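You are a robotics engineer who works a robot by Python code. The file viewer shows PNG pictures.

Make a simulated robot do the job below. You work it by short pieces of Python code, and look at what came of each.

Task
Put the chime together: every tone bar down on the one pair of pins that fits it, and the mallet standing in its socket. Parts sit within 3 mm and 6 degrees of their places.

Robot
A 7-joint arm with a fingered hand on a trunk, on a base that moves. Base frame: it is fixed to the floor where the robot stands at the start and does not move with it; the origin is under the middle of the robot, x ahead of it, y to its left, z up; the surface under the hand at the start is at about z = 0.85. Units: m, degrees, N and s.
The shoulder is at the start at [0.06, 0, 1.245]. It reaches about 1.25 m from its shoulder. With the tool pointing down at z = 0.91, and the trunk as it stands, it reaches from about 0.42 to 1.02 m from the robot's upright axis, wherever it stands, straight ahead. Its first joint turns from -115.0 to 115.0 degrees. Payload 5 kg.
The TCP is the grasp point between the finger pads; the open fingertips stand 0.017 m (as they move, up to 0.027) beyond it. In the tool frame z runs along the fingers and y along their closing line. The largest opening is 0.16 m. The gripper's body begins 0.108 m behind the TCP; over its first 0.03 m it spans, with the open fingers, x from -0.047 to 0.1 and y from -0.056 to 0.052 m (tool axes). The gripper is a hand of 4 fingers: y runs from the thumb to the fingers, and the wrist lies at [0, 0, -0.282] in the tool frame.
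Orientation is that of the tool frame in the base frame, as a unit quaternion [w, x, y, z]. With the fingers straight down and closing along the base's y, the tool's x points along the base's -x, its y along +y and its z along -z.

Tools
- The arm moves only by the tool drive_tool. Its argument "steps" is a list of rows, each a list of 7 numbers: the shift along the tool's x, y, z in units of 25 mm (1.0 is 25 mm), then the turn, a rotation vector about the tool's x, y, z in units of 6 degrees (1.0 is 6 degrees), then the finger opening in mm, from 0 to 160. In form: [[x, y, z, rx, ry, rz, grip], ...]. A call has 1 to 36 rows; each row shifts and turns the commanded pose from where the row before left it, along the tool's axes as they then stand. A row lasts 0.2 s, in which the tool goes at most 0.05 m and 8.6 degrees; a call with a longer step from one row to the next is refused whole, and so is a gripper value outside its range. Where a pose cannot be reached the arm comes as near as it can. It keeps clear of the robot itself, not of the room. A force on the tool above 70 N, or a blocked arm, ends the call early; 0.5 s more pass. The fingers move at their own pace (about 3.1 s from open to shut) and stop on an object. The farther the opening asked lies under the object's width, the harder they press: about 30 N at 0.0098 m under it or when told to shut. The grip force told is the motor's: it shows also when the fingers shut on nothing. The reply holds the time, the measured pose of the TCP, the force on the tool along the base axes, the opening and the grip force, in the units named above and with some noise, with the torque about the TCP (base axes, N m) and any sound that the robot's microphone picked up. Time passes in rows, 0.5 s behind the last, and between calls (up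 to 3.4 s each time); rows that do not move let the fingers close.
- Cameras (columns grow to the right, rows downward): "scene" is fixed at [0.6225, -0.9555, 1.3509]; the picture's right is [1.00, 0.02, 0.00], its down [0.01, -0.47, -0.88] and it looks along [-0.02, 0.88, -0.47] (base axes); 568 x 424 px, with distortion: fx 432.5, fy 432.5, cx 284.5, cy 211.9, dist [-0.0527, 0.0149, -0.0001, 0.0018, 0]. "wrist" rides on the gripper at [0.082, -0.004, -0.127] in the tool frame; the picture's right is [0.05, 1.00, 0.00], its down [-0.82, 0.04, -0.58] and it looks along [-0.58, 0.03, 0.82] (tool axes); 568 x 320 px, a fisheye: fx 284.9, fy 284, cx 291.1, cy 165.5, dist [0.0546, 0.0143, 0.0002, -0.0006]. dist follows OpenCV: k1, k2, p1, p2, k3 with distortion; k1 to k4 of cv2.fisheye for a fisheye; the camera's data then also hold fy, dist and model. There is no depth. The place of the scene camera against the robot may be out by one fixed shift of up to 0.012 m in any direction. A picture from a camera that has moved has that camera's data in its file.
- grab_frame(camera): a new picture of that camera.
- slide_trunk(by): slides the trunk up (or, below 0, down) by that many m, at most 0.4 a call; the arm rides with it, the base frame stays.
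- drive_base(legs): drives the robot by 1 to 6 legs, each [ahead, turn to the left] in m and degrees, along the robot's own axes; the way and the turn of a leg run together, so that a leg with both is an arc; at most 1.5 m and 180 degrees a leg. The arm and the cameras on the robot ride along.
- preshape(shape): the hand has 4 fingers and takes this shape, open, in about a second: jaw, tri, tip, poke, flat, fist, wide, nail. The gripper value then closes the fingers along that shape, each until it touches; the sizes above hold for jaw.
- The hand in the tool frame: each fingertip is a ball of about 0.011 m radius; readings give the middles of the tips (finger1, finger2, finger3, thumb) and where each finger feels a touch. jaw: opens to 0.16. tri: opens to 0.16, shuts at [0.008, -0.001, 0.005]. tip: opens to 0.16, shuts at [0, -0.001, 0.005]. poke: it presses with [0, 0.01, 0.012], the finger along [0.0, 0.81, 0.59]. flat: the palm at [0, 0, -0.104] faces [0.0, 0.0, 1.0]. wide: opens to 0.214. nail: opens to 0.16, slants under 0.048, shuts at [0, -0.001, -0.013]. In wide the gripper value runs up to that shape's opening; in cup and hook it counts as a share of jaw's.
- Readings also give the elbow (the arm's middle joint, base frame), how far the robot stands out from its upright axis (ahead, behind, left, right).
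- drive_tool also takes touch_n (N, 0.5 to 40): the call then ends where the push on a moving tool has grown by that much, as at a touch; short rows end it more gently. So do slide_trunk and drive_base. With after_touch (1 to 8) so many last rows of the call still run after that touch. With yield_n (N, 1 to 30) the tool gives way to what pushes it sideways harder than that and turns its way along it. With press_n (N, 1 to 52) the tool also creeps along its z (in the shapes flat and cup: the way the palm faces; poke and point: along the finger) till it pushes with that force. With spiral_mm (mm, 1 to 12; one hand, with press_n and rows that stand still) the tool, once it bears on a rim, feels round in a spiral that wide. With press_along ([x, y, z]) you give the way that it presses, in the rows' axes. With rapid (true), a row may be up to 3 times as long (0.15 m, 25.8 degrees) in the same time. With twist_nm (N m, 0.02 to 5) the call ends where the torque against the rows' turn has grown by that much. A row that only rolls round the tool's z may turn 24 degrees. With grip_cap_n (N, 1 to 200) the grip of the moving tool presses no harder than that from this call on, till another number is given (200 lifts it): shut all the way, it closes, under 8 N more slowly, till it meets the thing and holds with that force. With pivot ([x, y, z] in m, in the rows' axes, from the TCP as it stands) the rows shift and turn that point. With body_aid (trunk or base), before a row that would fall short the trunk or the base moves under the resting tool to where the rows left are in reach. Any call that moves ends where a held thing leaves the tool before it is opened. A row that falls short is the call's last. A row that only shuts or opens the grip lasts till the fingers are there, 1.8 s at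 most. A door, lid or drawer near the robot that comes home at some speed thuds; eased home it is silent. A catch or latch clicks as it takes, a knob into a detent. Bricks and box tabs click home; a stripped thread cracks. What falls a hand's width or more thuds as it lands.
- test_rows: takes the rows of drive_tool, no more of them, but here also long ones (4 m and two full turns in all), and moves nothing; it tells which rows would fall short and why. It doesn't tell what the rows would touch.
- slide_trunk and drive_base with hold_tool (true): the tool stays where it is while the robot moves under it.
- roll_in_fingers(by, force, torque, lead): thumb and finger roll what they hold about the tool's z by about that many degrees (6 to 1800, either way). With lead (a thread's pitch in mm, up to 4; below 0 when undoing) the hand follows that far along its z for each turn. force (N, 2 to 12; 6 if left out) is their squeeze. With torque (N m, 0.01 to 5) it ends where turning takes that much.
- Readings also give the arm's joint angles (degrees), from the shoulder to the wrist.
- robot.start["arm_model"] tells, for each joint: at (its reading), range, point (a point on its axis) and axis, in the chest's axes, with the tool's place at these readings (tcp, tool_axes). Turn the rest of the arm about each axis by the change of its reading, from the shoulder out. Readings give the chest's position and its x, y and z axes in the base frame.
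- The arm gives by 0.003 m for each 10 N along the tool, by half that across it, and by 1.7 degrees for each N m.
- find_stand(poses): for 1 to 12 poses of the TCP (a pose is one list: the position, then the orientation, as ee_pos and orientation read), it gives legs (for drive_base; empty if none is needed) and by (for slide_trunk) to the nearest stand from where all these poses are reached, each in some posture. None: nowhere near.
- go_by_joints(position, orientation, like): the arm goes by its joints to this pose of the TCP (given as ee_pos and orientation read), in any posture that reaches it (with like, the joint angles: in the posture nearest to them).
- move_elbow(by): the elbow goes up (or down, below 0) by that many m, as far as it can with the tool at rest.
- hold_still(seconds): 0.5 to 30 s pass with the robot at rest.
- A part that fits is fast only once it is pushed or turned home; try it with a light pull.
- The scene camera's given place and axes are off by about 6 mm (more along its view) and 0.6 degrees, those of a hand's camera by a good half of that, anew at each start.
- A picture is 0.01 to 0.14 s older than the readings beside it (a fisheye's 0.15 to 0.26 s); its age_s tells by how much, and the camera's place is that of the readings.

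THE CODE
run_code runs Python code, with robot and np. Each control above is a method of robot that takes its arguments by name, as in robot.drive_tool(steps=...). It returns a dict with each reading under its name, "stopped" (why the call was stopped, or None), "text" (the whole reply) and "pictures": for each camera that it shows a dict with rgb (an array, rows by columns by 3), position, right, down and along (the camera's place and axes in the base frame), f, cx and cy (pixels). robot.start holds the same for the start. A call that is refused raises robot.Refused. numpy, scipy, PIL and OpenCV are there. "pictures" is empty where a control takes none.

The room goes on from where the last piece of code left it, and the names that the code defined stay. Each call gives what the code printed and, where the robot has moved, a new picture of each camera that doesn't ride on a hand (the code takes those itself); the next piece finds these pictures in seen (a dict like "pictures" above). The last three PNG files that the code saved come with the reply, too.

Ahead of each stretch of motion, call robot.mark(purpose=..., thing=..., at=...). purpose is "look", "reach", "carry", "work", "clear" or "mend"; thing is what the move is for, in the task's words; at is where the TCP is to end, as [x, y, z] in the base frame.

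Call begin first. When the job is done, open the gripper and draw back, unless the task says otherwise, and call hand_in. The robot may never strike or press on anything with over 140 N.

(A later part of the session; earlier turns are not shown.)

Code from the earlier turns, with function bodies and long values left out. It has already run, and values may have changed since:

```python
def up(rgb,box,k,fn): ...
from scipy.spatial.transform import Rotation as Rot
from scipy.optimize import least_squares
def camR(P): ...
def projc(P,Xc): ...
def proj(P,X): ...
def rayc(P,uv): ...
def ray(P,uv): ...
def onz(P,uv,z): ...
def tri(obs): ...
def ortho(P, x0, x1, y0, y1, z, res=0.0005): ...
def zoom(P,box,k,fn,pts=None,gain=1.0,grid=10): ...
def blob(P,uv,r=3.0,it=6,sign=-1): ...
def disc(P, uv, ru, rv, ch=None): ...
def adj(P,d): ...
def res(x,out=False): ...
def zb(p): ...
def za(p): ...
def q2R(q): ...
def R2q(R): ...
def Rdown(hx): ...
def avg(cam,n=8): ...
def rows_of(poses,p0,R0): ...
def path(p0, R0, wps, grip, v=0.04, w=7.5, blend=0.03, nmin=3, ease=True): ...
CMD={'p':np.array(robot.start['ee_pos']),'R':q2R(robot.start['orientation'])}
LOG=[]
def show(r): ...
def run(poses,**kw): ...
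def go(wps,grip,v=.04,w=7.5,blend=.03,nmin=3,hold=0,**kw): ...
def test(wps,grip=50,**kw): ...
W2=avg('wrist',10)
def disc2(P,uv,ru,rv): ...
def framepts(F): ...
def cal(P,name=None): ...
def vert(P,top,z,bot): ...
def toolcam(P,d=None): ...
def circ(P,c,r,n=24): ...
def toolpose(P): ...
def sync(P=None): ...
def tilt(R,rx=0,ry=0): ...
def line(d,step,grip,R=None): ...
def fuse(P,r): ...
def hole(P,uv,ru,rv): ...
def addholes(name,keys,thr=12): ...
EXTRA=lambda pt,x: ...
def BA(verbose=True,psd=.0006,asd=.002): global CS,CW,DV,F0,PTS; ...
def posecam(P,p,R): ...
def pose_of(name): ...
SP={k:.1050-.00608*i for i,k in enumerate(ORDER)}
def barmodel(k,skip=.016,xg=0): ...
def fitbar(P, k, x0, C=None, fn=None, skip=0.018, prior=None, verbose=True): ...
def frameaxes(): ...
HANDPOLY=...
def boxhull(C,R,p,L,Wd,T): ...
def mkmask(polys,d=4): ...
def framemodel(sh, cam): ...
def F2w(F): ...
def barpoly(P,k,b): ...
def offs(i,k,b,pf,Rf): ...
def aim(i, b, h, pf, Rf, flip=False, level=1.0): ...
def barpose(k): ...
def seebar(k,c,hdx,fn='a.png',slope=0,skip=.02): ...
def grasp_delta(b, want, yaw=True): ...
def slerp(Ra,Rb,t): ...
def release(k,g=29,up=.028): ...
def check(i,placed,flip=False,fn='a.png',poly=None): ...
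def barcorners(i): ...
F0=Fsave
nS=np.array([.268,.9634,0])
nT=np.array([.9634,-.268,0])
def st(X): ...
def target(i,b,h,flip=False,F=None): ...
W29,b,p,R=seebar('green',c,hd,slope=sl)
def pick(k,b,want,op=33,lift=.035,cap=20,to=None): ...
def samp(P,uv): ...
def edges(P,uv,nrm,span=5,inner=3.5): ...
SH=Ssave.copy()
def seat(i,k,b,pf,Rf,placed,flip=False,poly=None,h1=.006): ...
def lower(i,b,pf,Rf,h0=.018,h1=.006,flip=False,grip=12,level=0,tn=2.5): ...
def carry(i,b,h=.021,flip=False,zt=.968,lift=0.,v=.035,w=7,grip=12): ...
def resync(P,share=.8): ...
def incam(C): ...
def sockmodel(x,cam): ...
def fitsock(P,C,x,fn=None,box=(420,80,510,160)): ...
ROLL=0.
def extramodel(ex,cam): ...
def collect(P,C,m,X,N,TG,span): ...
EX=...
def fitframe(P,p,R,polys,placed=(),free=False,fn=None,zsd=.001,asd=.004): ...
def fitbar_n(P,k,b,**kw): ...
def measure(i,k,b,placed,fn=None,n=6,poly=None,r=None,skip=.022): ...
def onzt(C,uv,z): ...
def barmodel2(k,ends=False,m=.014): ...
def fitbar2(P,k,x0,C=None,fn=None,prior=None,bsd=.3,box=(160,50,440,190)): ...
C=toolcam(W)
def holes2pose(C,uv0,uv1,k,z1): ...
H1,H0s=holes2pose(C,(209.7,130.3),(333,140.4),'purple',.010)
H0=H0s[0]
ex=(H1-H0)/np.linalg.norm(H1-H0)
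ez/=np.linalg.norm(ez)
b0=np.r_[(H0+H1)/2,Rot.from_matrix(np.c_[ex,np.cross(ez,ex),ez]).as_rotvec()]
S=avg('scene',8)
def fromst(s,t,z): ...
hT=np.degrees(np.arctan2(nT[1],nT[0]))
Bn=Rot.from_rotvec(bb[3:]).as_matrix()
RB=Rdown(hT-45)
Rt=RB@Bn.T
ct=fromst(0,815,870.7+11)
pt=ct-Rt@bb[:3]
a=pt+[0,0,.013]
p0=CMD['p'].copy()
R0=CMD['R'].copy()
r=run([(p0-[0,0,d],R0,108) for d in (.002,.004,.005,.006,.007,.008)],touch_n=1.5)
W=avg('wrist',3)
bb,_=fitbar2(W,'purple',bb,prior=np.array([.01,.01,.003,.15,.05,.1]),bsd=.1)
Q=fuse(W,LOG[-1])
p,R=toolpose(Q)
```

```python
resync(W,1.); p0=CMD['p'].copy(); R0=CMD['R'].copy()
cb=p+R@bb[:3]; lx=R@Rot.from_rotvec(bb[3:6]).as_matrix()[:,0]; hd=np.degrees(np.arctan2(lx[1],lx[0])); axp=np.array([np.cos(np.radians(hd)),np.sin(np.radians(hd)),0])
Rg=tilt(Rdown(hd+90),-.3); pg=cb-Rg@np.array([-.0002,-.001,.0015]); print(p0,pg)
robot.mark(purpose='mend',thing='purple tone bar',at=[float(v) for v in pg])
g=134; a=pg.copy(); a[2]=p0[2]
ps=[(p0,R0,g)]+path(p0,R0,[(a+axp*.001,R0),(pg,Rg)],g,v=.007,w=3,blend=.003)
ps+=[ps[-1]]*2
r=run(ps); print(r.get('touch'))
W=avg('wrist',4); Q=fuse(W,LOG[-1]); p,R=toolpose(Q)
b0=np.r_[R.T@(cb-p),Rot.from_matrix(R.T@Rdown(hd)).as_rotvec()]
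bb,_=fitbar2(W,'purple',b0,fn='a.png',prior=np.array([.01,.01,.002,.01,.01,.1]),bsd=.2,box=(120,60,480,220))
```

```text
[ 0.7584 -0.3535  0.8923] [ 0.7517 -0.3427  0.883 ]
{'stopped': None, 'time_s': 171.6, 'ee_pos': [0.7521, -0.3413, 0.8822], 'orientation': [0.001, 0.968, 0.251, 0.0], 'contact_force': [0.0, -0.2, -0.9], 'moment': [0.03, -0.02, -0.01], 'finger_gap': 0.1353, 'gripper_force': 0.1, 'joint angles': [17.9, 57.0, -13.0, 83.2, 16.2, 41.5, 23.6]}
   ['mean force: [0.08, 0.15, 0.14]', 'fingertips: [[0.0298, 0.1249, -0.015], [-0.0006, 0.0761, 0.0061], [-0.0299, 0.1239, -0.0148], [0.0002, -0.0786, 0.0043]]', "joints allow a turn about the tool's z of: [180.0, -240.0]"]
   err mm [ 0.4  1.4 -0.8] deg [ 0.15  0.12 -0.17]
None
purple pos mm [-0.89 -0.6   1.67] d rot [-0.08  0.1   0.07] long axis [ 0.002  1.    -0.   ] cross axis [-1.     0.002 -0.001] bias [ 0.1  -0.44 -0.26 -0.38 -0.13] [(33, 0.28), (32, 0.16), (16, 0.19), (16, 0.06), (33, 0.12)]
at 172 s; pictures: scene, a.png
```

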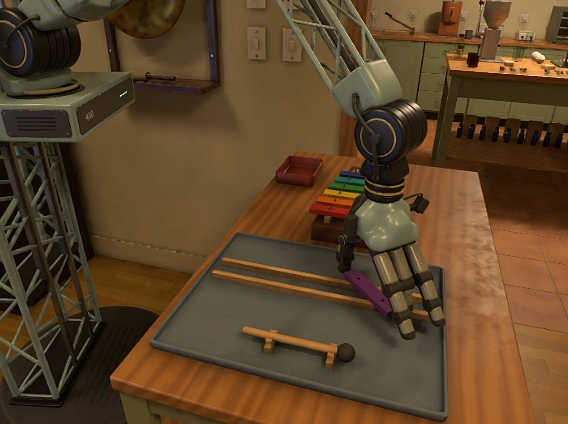

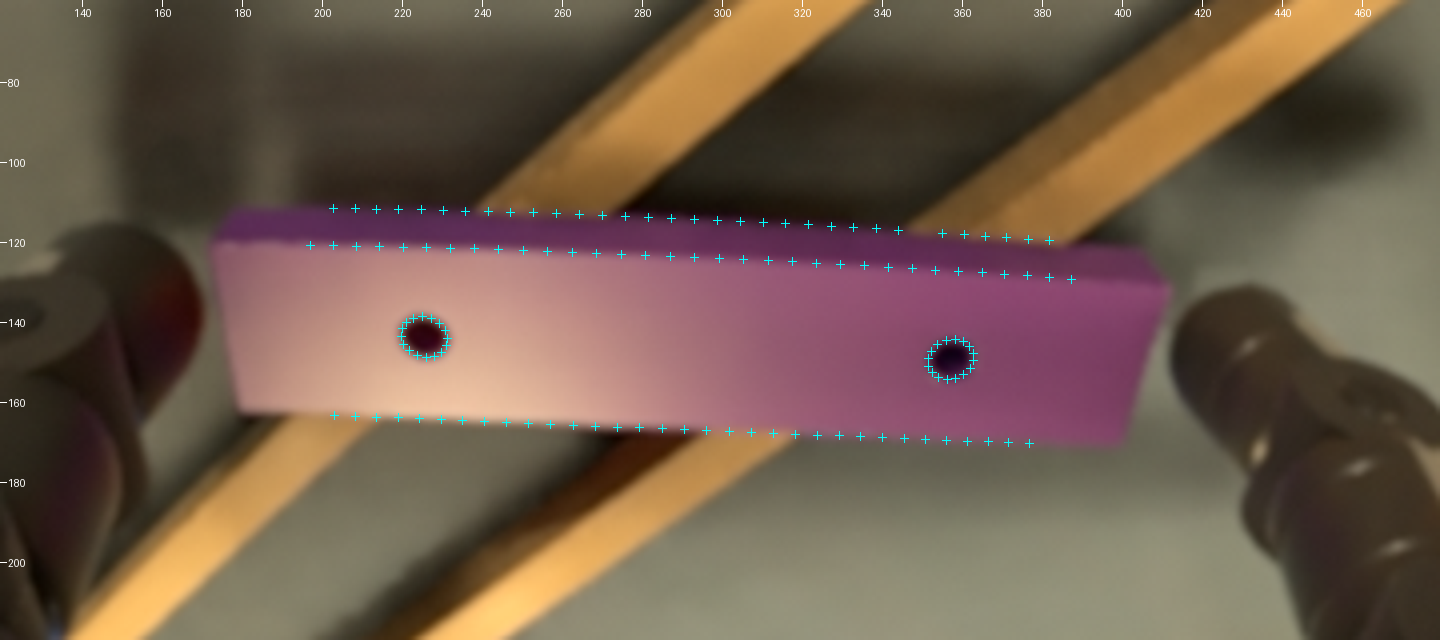

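```python
p0=CMD['p']-R[:,0]*.0005-[0,0,.0008]; R0=CMD['R'].copy()
r=run([(p0,R0,134),(p0,R0,110),(p0,R0,110)],grip_cap_n=12); print(r.get('touch'))
RF,pF=F2w(F0)
ok=r.get('touch') and r['touch'][1] and r['touch'][3] and r['gripper_force']>8
if ok:
    robot.mark(purpose='carry',thing='purple tone bar',at=[float(v) for v in pF+RF@[0,6*SH[0],.013]])
    r=run([(p0+[0,0,d],R0,110) for d in (.002,.006,.012,.019,.025,.028)]); print(r.get('touch'))
W=avg('wrist',4)
bb,_=fitbar2(W,'purple',bb,fn='a.png',prior=np.array([.01,.01,.003,.15,.03,.1]),bsd=.1,box=(120,60,480,220))
```

```text
{'stopped': None, 'time_s': 173.3, 'ee_pos': [0.7517, -0.3414, 0.8809], 'orientation': [0.001, 0.968, 0.251, 0.0], 'contact_force': [0.6, 0.5, 0.9], 'moment': [0.01, -0.03, 0.0], 'finger_gap': 0.1177, 'gripper_force': 12.3, 'joint angles': [18.0, 57.1, -12.9, 83.3, 16.2, 41.3, 23.5]}
   ['mean force: [0.09, 0.23, 0.32]', 'fingertips: [[0.0302, 0.1077, -0.002], [-0.0001, 0.068, 0.0062], [-0.0296, 0.1065, -0.0018], [0.0006, -0.0732, 0.0053]]', 'touch: [-, [0.0006, 0.0611, 0.0057], -, [0.0001, -0.0624, 0.0037]]', "joints allow a turn about the tool's z of: [180.0, -240.0]"]
   err mm [ 0.5  1.6 -1.3] deg [ 0.15  0.12 -0.17]
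[None, [0.0006, 0.0611, 0.0057], None, [0.0001, -0.0624, 0.0037]]
{'stopped': None, 'time_s': 174.8, 'ee_pos': [0.7511, -0.3425, 0.9086], 'orientation': [0.001, 0.968, 0.251, 0.0], 'contact_force': [-0.5, -0.5, -0.9], 'moment': [0.02, 0.02, -0.02], 'finger_gap': 0.1248, 'gripper_force': 12.6, 'joint angles': [17.7, 54.8, -13.4, 83.8, 15.8, 43.1, 23.7]}
   ['fingertips: [[0.0306, 0.0977, 0.0039], [-0.0001, 0.068, 0.0062], [-0.0297, 0.0944, 0.0049], [-0.0005, -0.0723, 0.0037]]', 'touch: [-, [-0.0001, 0.0599, 0.005], -, [-0.0003, -0.0644, 0.0039]]', "joints allow a turn about the tool's z of: [180.0, -240.0]"]
   err mm [-0.1  0.5 -1.6] deg [ 0.15  0.12 -0.17]
[None, [-0.0001, 0.0599, 0.005], None, [-0.0003, -0.0644, 0.0039]]
purple pos mm [ 0.19 -1.74 -0.82] d rot [-0.08 -0.61 -0.02] long axis [0.0024 0.9999 0.0106] cross axis [-1.      0.0024 -0.0023] bias [ 0.04 -0.48 -0.24 -0.44 -0.13] [(33, 0.2), (31, 0.8), (16, 0.13), (16, 0.05), (33, 0.18)]
at 175 s; pictures: scene, a.png
```

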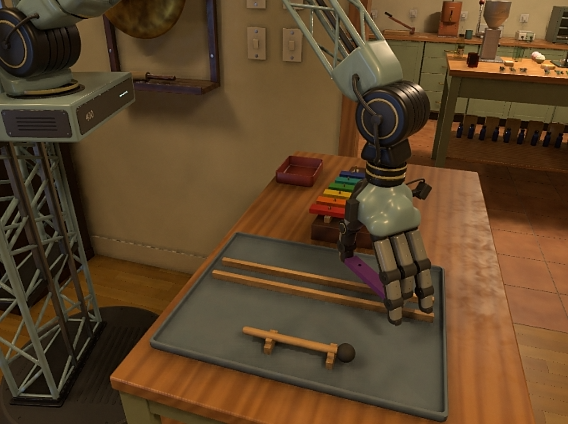

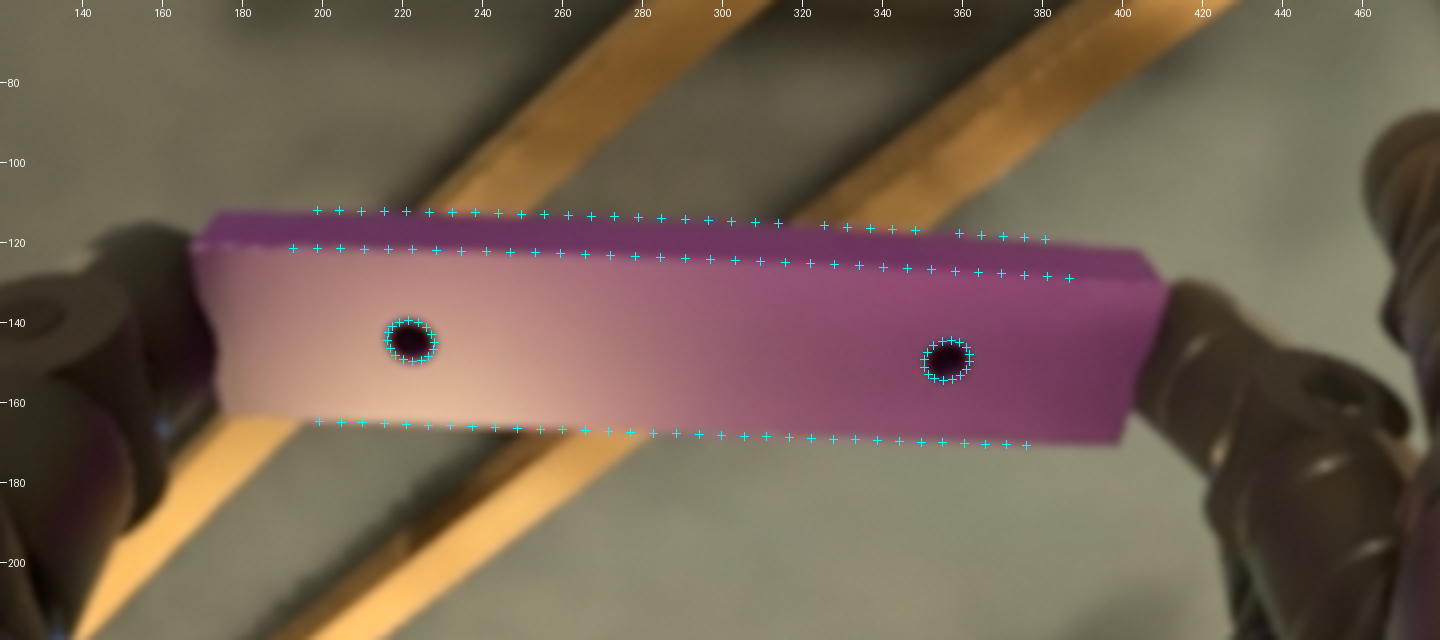

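```python
print(HANDPOLY, ROLL)
pt,Rt=target(6,bb,.023,True); print(pt,Rt)
robot.mark(purpose='carry',thing='purple tone bar',at=[float(v) for v in target(6,bb,.002,True)[0]])
r=carry(6,bb,h=.023,flip=True,zt=.972,v=.04,w=7,grip=110); print(r.get('touch'))
W=avg('wrist',8); Wp1=W
bb,_=fitbar2(W,'purple',bb,prior=np.array([.01,.01,.003,.15,.03,.1]),bsd=.1)
zoom(W,(0,0,568,320),2,'w.png',grid=20,gain=1.3)
```

```text
[[(270, 145), (262, 122), (248, 115), (228, 122), (222, 128), (190, 138), (152, 163), (125, 165), (95, 195), (100, 215), (85, 320), (196, 320), (184, 235), (190, 228), (222, 203), (246, 195), (247, 173), (265, 160)], [(313, 148), (320, 128), (335, 122), (363, 135), (385, 135), (400, 150), (430, 178), (450, 178), (470, 210), (460, 320), (398, 320), (396, 228), (372, 195), (352, 182), (350, 174), (318, 160)], [(455, 105), (462, 90), (478, 86), (520, 100), (545, 130), (568, 165), (568, 320), (440, 320), (475, 200), (475, 150), (465, 130)]] 0.0
[0.8141 0.1155 0.9411] [[ 0.269   0.9631  0.0108]
 [ 0.9631 -0.269  -0.0006]
 [ 0.0023  0.0106 -0.9999]]
{'stopped': None, 'time_s': 178.6, 'ee_pos': [0.8159, 0.1161, 0.9407], 'orientation': [0.003, 0.797, 0.604, 0.005], 'contact_force': [0.5, 0.0, -1.5], 'moment': [-0.02, 0.02, 0.04], 'finger_gap': 0.1248, 'gripper_force': 12.0, 'joint angles': [-11.3, 50.7, -4.0, 86.1, 4.7, 42.7, 21.0]}
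   ['mean force: [0.33, -0.03, -0.65]', 'fingertips: [[0.0306, 0.0977, 0.0039], [-0.0001, 0.068, 0.0062], [-0.0297, 0.0944, 0.0049], [-0.0005, -0.0723, 0.0037]]', 'touch: [-, [-0.0001, 0.0601, 0.0058], -, [-0.0006, -0.0642, 0.0033]]', "joints allow a turn about the tool's z of: [190.0, -230.0]"]
   err mm [ 1.8  0.6 -0.4] deg [ 0.11 -0.04 -0.08]
[None, [-0.0001, 0.0601, 0.0058], None, [-0.0006, -0.0642, 0.0033]]
purple pos mm [ 0.43 -1.63 -1.08] d rot [ 0.09 -0.07  0.13] long axis [0.0002 0.9999 0.0119] cross axis [-1.      0.0002 -0.0008] bias [-0.22 -0.09 -0.25 -0.45 -0.16] [(33, 0.19), (33, 0.15), (16, 0.1), (16, 0.16), (32, 0.47)]
at 179 s; pictures: scene, w.png
```

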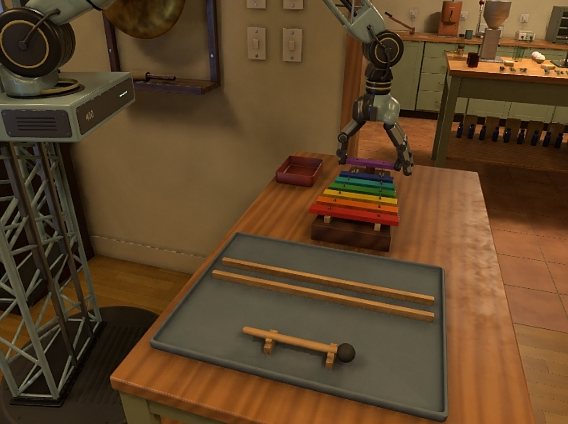

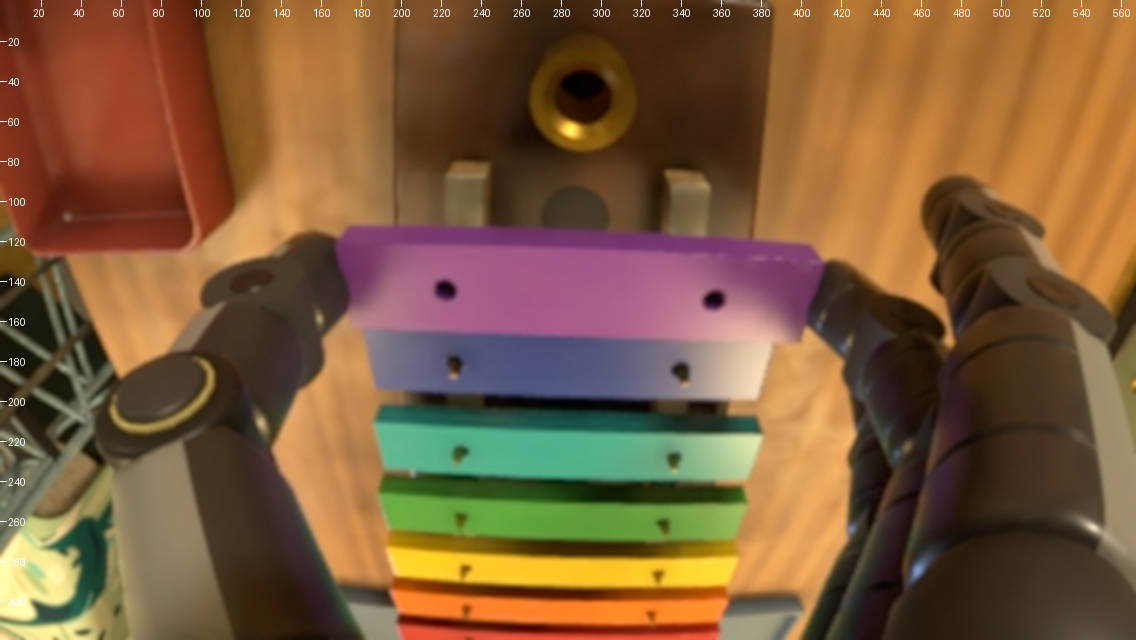

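```python
WIDEPOLY=[[(178,145),(170,118),(155,112),(135,122),(98,138),(95,165),(60,180),(42,210),(60,320),(185,320),(142,225),(165,185),(166,165)],
 [(400,150),(408,126),(425,126),(445,147),(470,150),(457,105),(465,85),(490,85),(525,110),(568,150),(568,320),(396,320),(420,240),(418,180),(402,165)]]
print(SH,EX)
Q=fuse(W,LOG[-1]); p,R=toolpose(Q)
pf,Rf=fitframe(W,p,R,WIDEPOLY+barpoly(W,'purple',bb),range(6))
o=offs(6,'purple',bb,pf,Rf)
Cf=posecam(W,pf,Rf); fp=framepts(F0)
tips=np.array([fp[(s,i)]+[0,0,.016] for i in range(7) for s in ('pinA','pinB')])
RF,pF=F2w(F0); ang=np.arange(24)*np.pi/12
sock=np.r_[[pF+RF@[.0124*np.cos(a),.2979+.0124*np.sin(a),.021] for a in ang],[pF+RF@[.0093*np.cos(a),.2979+.0093*np.sin(a),.021] for a in ang]]
zoom(W,(180,0,400,290),4,'a.png',pts=proj(Cf,np.r_[tips,sock]),grid=20,gain=1.3)
```

```text
[0.042  0.1049 0.0061 0.0139 0.011  0.0119 0.0022 0.0141 0.    ] [0.2697 0.323  0.0538 0.0819 0.2979 0.021  0.0125 0.0093]
frame fit: shift mm [-0.31 -0.88 -0.4 ] turn deg [0.12 0.07 0.11] sd [0.1  0.1  0.27] [0.14 0.12 0.09] n [(0, 11, -0.13), (4, 4, 0.31), (5, 4, 0.51), (6, 8, 0.21), (8, 9, -0.08), (9, 22, 0.16), (10, 16, 0.31), (11, 11, 0.62), (12, 16, -1.76)]
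hole mouths from pins (along bar, across, height) near [ 1.55 -0.04 22.59] far [ 1.52  0.05 22.89] roll -0.36
at 179 s; pictures: a.png
```

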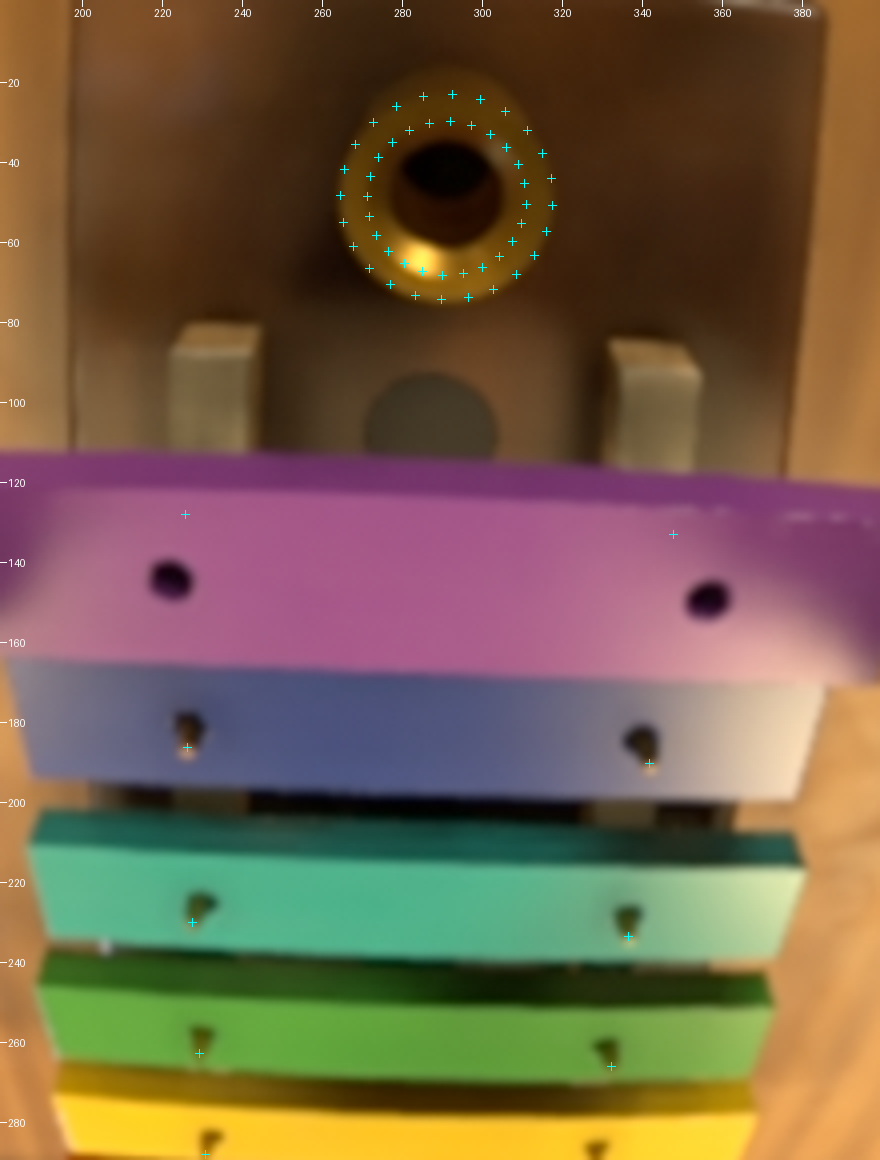

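```python
pa,Ra=aim(6,bb,.019,pf,Rf,True,level=0)
ps=[(pa+[0,0,.002],Ra,110),(pa,Ra,110),(pa-[0,0,.0005],Ra,110)]+[(pa-[0,0,d],Ra,110) for d in (.002,.0035,.005,.0065,.008,.010,.012,.014,.016,.0175,.019,.020,.021)]
r=run(ps,touch_n=2.5); print(r.get('touch'))
W=avg('wrist',6); Wp2=W
bb,_=fitbar2(W,'purple',bb,prior=np.array([.01,.01,.003,.15,.03,.1]),bsd=.1)
Q=fuse(W,LOG[-1]); p,R=toolpose(Q)
pf,Rf=fitframe(W,p,R,WIDEPOLY+barpoly(W,'purple',bb),range(6)); o=offs(6,'purple',bb,pf,Rf)
zoom(W,(140,0,440,230),4,'a.png',grid=20,gain=1.3)
```

```text
aim: shift mm [-1.48  0.4  -3.74] turn [-0.   -0.    0.07]
{'stopped': "stopped in row 16: the force on the tool changed by as much as was asked; the commanded pose now lies on the row's line, as far along as the tool got", 'time_s': 182.6, 'ee_pos': [0.8137, 0.1163, 0.9164], 'orientation': [0.003, 0.797, 0.604, 0.005], 'contact_force': [0.5, -0.4, 0.0], 'moment': [-0.05, -0.06, 0.05], 'finger_gap': 0.1249, 'gripper_force': 12.1, 'joint angles': [-11.4, 52.4, -3.9, 86.3, 4.8, 40.7, 21.0]}
   ['fingertips: [[0.0306, 0.0977, 0.0039], [-0.0001, 0.068, 0.0062], [-0.0297, 0.0944, 0.0049], [-0.0005, -0.0723, 0.0037]]', 'touch: [-, [0.0, 0.0599, 0.0057], -, [-0.0003, -0.0639, 0.0035]]', "joints allow a turn about the tool's z of: [190.0, -240.0]", "stopped in row 16: the force on the tool changed by as much as was asked; the commanded pose now lies on the row's line, as far along as the tool got"]
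   err mm [1.  0.4 0.1] deg [ 0.11 -0.04 -0.15]
[None, [0.0, 0.0599, 0.0057], None, [-0.0003, -0.0639, 0.0035]]
purple pos mm [ 0.14 -1.58 -1.19] d rot [ 0.1   0.67 -0.43] long axis [0.0077 1.     0.0002] cross axis [-1.      0.0077  0.001 ] bias [-0.48 -0.4  -0.24 -0.44  0.11] [(33, 0.14), (33, 0.25), (13, 0.3), (13, 0.17), (33, 0.35)]
frame fit: shift mm [0.42 0.15 0.04] turn deg [ 0.21 -0.08  0.13] sd [0.1  0.1  0.24] [0.14 0.11 0.11] n [(0, 1, 0.01), (4, 1, 0.47), (5, 1, 0.44), (6, 8, -0.15), (7, 3, 0.29), (8, 7, -0.05), (9, 23, 0.07), (10, 23, 0.43), (11, 10, 0.25), (12, 9, -1.65)]
hole mouths from pins (along bar, across, height) near [-0.74  0.81 -0.15] far [-0.78  0.36 -0.81] roll -0.6
at 183 s; pictures: scene, a.png
```

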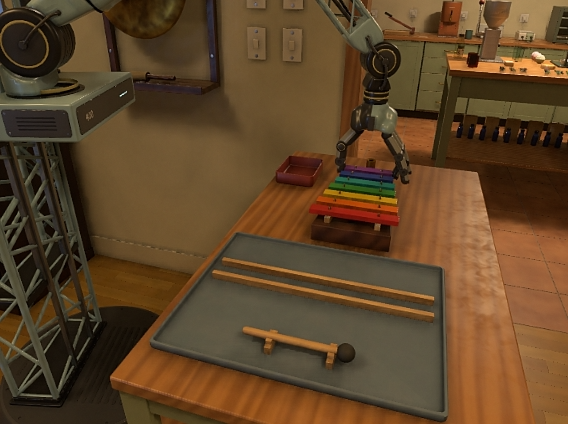

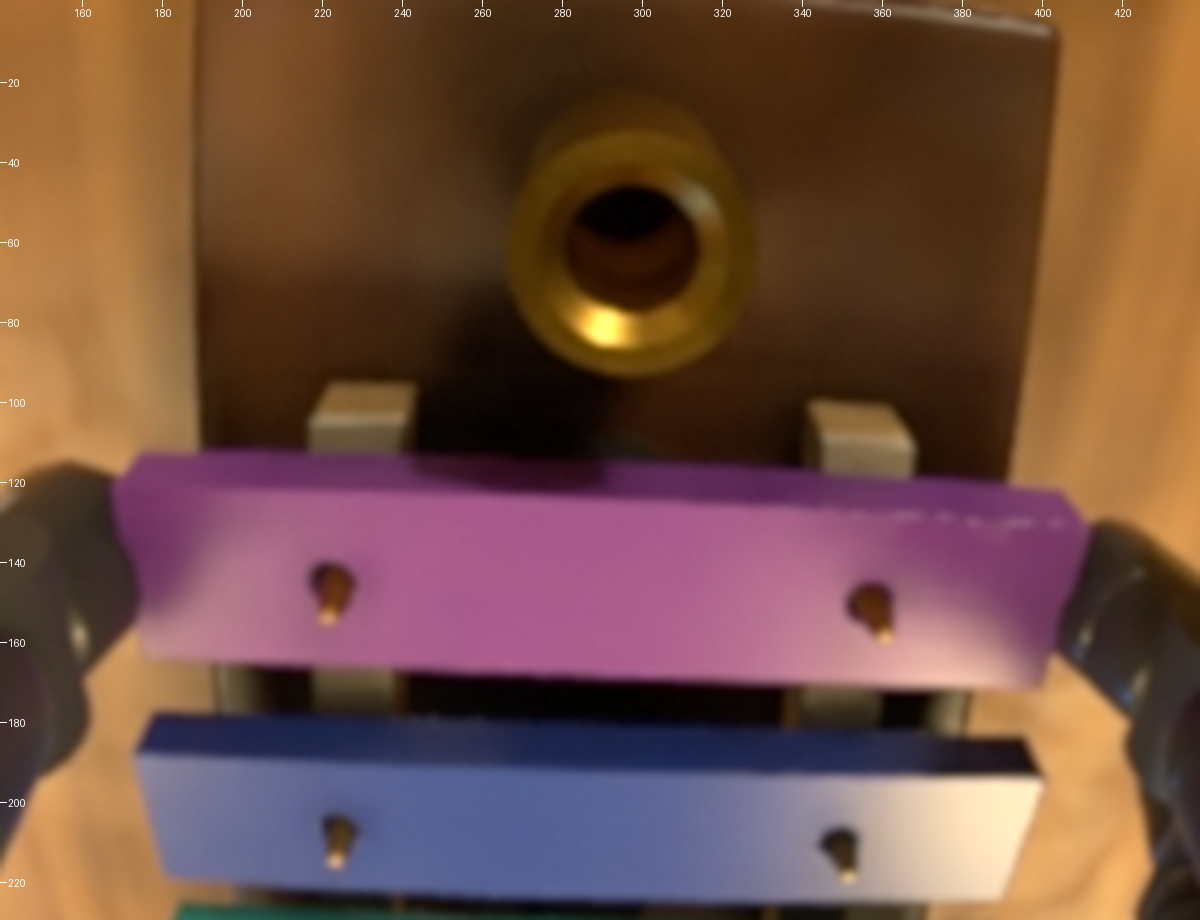

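```python
S=avg('scene',10); Sm=S
zoom(S,(230,310,370,380),8,'s.png',grid=10,gain=1.3)
for j in robot.start['arm_model']['joints'] if 'joints' in robot.start['arm_model'] else [robot.start['arm_model']]: print(j)
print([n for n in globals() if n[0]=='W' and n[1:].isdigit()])
for n in ('W2','W29','W36','W52'):
    Cw=cal(globals()[n]); print(n,Cw['position'].round(3),proj(Cw,[[.697,-.487,.877],[.540,-.445,.877]]).round(0))
```

```text
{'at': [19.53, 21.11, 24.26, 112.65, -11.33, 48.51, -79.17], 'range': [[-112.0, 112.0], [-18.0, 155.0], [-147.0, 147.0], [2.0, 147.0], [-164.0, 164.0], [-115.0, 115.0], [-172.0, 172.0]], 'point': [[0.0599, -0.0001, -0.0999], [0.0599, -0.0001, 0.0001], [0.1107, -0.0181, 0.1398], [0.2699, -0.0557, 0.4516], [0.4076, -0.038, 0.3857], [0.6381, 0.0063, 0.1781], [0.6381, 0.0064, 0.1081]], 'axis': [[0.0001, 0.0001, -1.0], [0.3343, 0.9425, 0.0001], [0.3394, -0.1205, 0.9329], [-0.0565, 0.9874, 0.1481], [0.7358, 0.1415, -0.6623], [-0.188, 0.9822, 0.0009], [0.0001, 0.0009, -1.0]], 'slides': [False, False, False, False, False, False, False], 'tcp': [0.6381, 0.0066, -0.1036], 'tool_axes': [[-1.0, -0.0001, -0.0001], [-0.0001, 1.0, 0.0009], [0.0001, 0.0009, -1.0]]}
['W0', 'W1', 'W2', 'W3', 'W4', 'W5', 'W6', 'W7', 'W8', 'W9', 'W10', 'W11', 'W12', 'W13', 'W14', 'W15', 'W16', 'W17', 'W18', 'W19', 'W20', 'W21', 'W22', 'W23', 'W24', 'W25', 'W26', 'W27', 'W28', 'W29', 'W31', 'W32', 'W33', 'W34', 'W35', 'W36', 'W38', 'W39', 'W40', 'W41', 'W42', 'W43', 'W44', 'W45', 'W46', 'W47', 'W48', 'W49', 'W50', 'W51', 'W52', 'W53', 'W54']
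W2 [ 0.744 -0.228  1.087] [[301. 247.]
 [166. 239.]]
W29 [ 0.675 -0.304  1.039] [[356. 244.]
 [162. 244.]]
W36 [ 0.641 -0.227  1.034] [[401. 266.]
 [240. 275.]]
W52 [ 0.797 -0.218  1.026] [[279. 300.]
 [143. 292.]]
at 183 s; pictures: s.png
```

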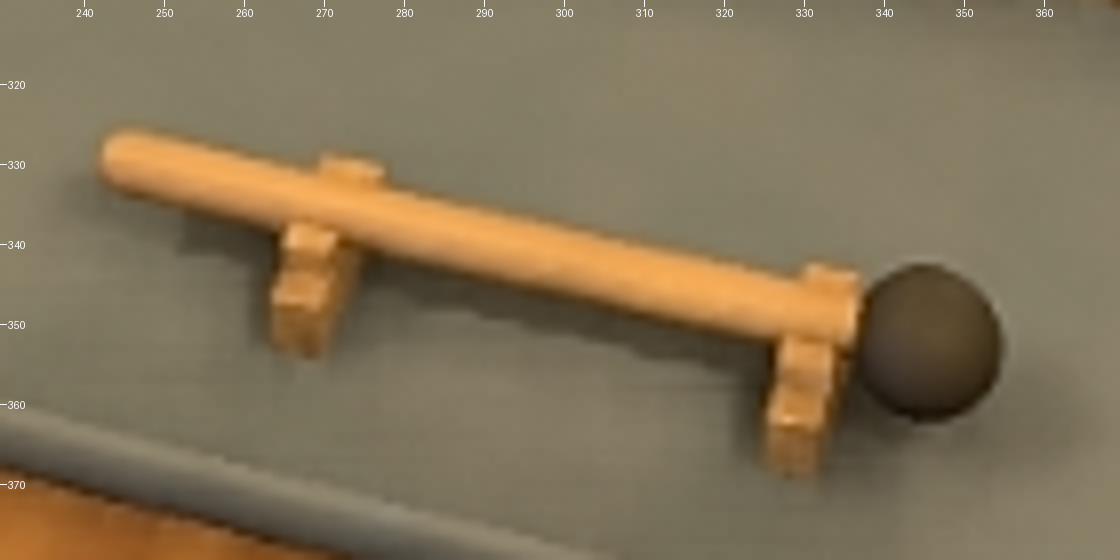

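```python
zoom(W29,(150,205,390,285),5,'a.png',grid=10,gain=1.3)
zoom(W2,(150,215,330,275),7,'b.png',grid=10,gain=1.3)
```

```text
at 183 s; pictures: a.png, b.png
```

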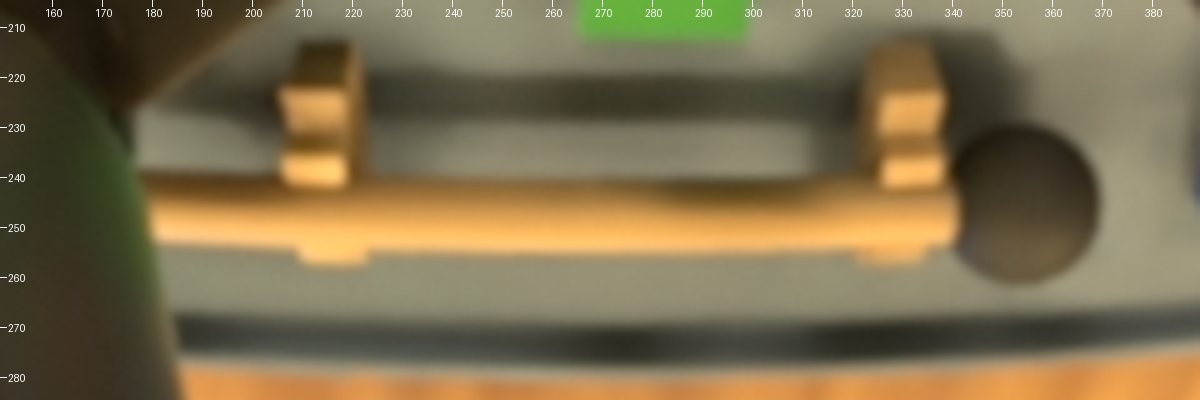

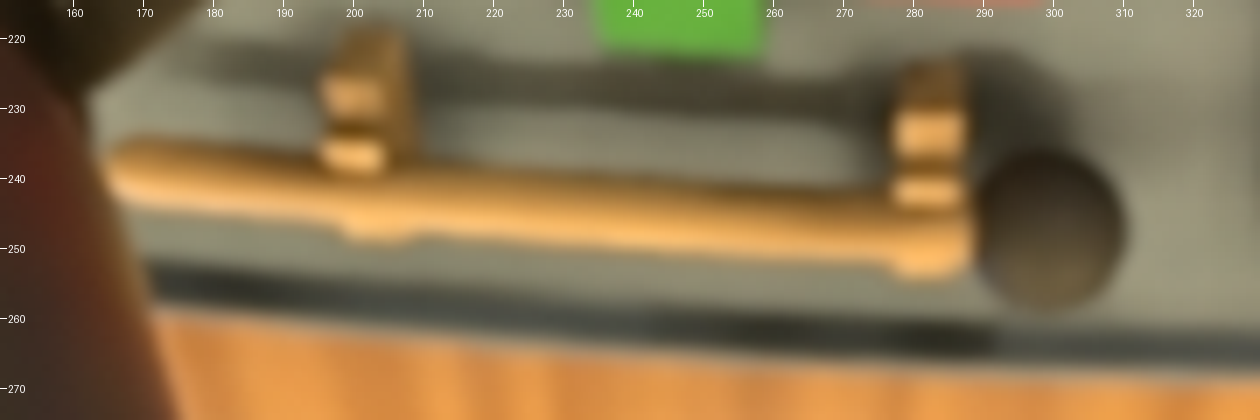

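```python
Cs=cal(Sm); C29=cal(W29); C2=cal(W2)
head,e=tri([(Cs,(345.2,352.3)),(C29,(354,245.4)),(C2,(299.1,247.4))]); print('head',head,st(head).round(1),e)
print('r head',np.linalg.norm(head-C29['position'])*np.arccos(ray(C29,(354,229.4))[0]@ray(C29,(354,261.5))[0])/2)
tip,e=tri([(Cs,(242,328.8)),(C2,(165,238.5))]); print('tip',tip,st(tip).round(1),e)
def ons(C,uv,s):
    d=ray(C,uv)[0]; t=((s/1e3-.1277)-C['position']@nS)/(d@nS); return C['position']+d*t
for uv in [(206,239),(218.7,239),(326,239),(338,239)]: print('cheek',st(onz(C29,uv,.879)).round(1))
for uv in [(206,222.5),(218.7,222.5),(326,223.5),(338,223.5)]: print('block',st(onz(C29,uv,.8725)).round(1))
for uv in [(210,213),(220,213),(325,213),(335,213)]: print('foot',st(onz(C29,uv,.8567)).round(1))
m=onz(C29,(270,247.7),head[2])[0]; print('mid',st(m).round(1),'dia',np.linalg.norm(m-C29['position'])*np.arccos(ray(C29,(270,240.3))[0]@ray(C29,(270,255))[0]))
m=onz(Cs,(300,340.6),head[2])[0]; print('mid',st(m).round(1),'dia',np.linalg.norm(m-Cs['position'])*np.arccos(ray(Cs,(300.8,336.6))[0]@ray(Cs,(299.2,344.6))[0]))
```

```text
head [ 0.6952 -0.4867  0.8777] [[-154.9  800.2  877.7]] [array([-0.35, -0.06]), array([-0.07, -0.16]), array([0.47, 0.11])]
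r head 0.013514531405576468
tip [ 0.5401 -0.4433  0.8773] [[-154.7  639.1  877.3]] [array([-0.35, -0.26]), array([ 0.54, -0.12])]
cheek [[-145.5  679.6  879. ]]
cheek [[-145.   689.9  879. ]]
cheek [[-145.   774.9  879. ]]
cheek [[-145.4  784.8  879. ]]
block [[-133.6  680.   872.5]]
block [[-133.3  690.3  872.5]]
block [[-134.   774.6  872.5]]
block [[-134.3  784.4  872.5]]
foot [[-137.   680.1  856.7]]
foot [[-136.7  688.6  856.7]]
foot [[-136.3  776.5  856.7]]
foot [[-136.5  785.1  856.7]]
mid [[-155.6  730.4  877.7]] dia 0.012013878315803838
mid [[-152.1  731.9  877.7]] dia 0.011850973415598074
at 183 s; pictures: none, as the robot has not moved
```

```python
hm=np.degrees(np.arctan2(*(head-tip)[1::-1])); print(hm)
Rm=Rdown(hm); gm=fromst(-154.9,732.4,877.6); pm=gm-Rm@[0,-.001,.0045]; print(pm)
p0=CMD['p'].copy(); R0=CMD['R'].copy()
def appr(p0,R0):
    top=p0+[0,0,.055]; hov=pm+[0,0,.045]
    a=top+(hov-top)*.15; a[2]=.985; b=top+(hov-top)*.92; b[2]=.975
    return [(p0+[0,0,.04],R0),(a,slerp(R0,Rm,.12)),(b,slerp(R0,Rm,.97)),(hov,Rm)]
test(appr(p0,R0),50,v=.045,w=7.5,blend=.03)
RF,pF=F2w(F0); SK=pF+RF@[0,.2979,.021]; print(SK)
def Rside(h):
    a=np.radians(h); z=np.array([np.cos(a),np.sin(a),0]); x=np.array([0,0,1.]); return np.stack([x,np.cross(z,x),z],1)
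for h in (-15,0,11):
    print(h,robot.find_stand(poses=[[float(v) for v in np.r_[SK+[0,0,dz],R2q(Rside(h))]] for dz in (.058,.11)])['text'])
AM=robot.start['arm_model']
def fk(q,chest=np.array([0,0,1.2454])):
    p=np.array(AM['tcp']); R=np.array(AM['tool_axes']).T; pts=[np.array(x) for x in AM['point']]
    for j in range(6,-1,-1):
        Rj=Rot.from_rotvec(np.array(AM['axis'][j])*np.radians(q[j]-AM['at'][j])).as_matrix(); o=np.array(AM['point'][j])
        p=o+Rj@(p-o); R=Rj@R
        for k in range(j+1,7): pts[k]=o+Rj@(pts[k]-o)
    return p+chest,R,[x+chest for x in pts]
q0=np.array(LOG[-1]['joint angles']); print(fk(q0)[:2],CMD['p'])
def ik(p,R,q0):
    def f(q):
        a,B,_=fk(q); return np.r_[(a-p)*1e3,np.degrees(Rot.from_matrix(B@R.T).as_rotvec())*5,(q-q0)*.01]
    return least_squares(f,q0).x
qm=ik(pm,Rm,np.array([35,50,0,95,0,35,100.])); print(qm.round(1))
for h in (-15,0,11):
    for dz in (.058,.11):
        q=ik(SK+[0,0,dz],Rside(h),np.array([-11,50,0,120,0,-80,100.])); print(h,dz,q.round(1),fk(q)[2][3].round(3),fk(q)[2][5].round(3))
```

```text
-15.619980295898333
[ 0.6296 -0.4695  0.8821]
17 every row is in reach
fingertips at the last pose, as now bent (base frame): [[0.633, -0.571, 0.924], [0.612, -0.535, 0.922], [0.576, -0.553, 0.924], [0.649, -0.399, 0.924]]
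[0.8248 0.1604 0.9289]
-15 legs: []
by: 0.0
0 legs: []
by: 0.0
11 legs: []
by: 0.0
(array([0.813 , 0.1172, 0.9174]), array([[ 0.2686,  0.9632,  0.013 ],
       [ 0.9632, -0.2686,  0.0028],
       [ 0.0062,  0.0118, -0.9999]])) [0.8137 0.1163 0.9164]
[44.3 53.8  7.  89.6 -9.4 37.2 73. ]
-15 0.058 [-19.   62.3   7.1 112.9  37.1 -89.8  82. ] [0.495 0.155 1.439] [0.553 0.233 0.987]
-15 0.11 [-19.5  56.3   6.7 116.   38.  -87.2  80.7] [0.472 0.151 1.487] [0.553 0.233 1.039]
0 0.058 [-17.1  61.4   1.4 117.8  17.7 -89.5  88.6] [0.498 0.136 1.447] [0.543 0.16  0.987]
0 0.11 [-17.4  55.1   1.1 120.9  18.  -86.5  87.9] [0.474 0.13  1.496] [0.543 0.16  1.039]
11 0.058 [-14.6  61.3  -2.4 119.    2.4 -90.1  92.1] [0.504 0.114 1.448] [0.548 0.107 0.987]
11 0.11 [-14.6  55.   -2.5 122.2   2.2 -87.   91.9] [0.48  0.107 1.497] [0.548 0.107 1.039]
at 183 s; pictures: scene
```

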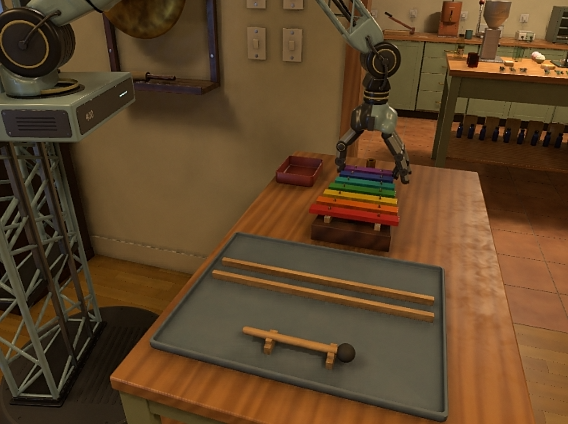

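```python
p0=CMD['p'].copy(); R0=CMD['R'].copy()
robot.mark(purpose='clear',thing='purple tone bar',at=[float(v) for v in p0+[0,0,.04]])
r=robot.preshape(shape='jaw'); LOG.append(r); show(r)
W=avg('wrist',5); Wrel=W; zoom(W,(0,0,568,320),2,'w.png',grid=20,gain=1.3)
```

```text
{'stopped': None, 'time_s': 183.5, 'ee_pos': [0.8138, 0.1165, 0.9161], 'orientation': [0.002, 0.797, 0.604, 0.005], 'contact_force': [0.2, -0.1, -0.6], 'moment': [-0.01, 0.02, 0.02], 'finger_gap': 0.158, 'gripper_force': 0.1, 'joint angles': [-11.3, 52.4, -3.9, 86.2, 4.8, 40.8, 21.0]}
   ['fingertips: [[0.0293, 0.0916, 0.0062], [0.0006, 0.0872, 0.0072], [-0.0299, 0.0913, 0.0057], [0.0007, -0.0908, 0.0046]]']
at 184 s; pictures: scene, w.png
```

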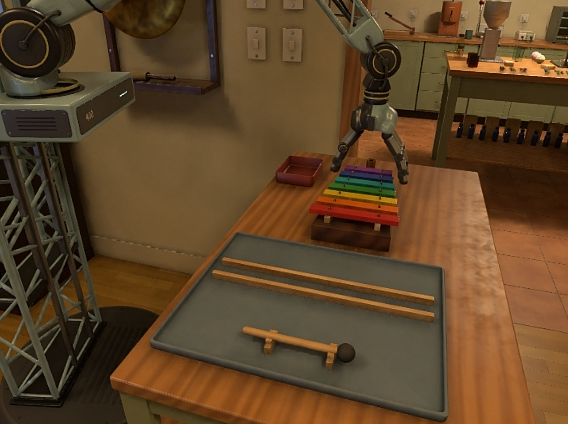

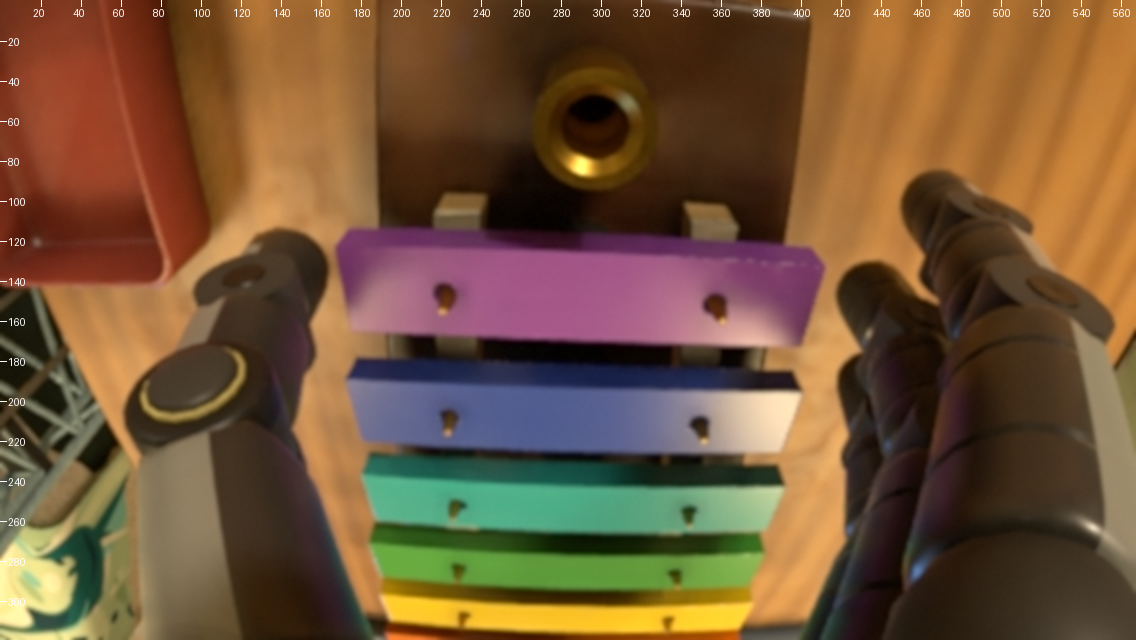

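```python
resync(W,.8); p0=CMD['p'].copy(); R0=CMD['R'].copy()
robot.mark(purpose='reach',thing='mallet',at=[float(v) for v in pm])
gf=lambda t:float(np.interp(t,[0,.09,.75,1],[160,160,40,40]))
r=go(appr(p0,R0),gf,v=.045,w=7.5,blend=.03,hold=2)
W=avg('wrist',6); Wm1=W; zoom(W,(0,0,568,320),2,'w.png',grid=20,gain=1.2)
Q=fuse(W,LOG[-1]); Cw=cal(Q)
mk=[head,tip]+[fromst(-155+s,t,879) for s in (-9,9) for t in (680,690,775,785)]
zoom(W,(200,0,380,280),4,'a.png',pts=proj(Cw,np.array(mk)),grid=10,gain=1.2)
```

```text
{'stopped': None, 'time_s': 187.7, 'ee_pos': [0.63, -0.4688, 0.9292], 'orientation': [0.0, 0.991, -0.135, 0.0], 'contact_force': [0.4, -0.5, -0.6], 'moment': [0.02, -0.04, -0.01], 'finger_gap': 0.0402, 'gripper_force': 0.1, 'joint angles': [24.0, 52.1, -23.1, 90.2, 26.9, 43.2, 46.6]}
   ['mean force: [0.24, -0.32, -0.17]', 'fingertips: [[0.0315, 0.031, 0.0056], [0.0003, 0.0298, 0.0059], [-0.0305, 0.0298, 0.0058], [-0.0002, -0.0327, 0.0036]]', "joints allow a turn about the tool's z of: [150.0, -280.0]"]
   err mm [0.4 0.7 2.1] deg [0.   0.   0.11]
at 188 s; pictures: scene, w.png, a.png
```

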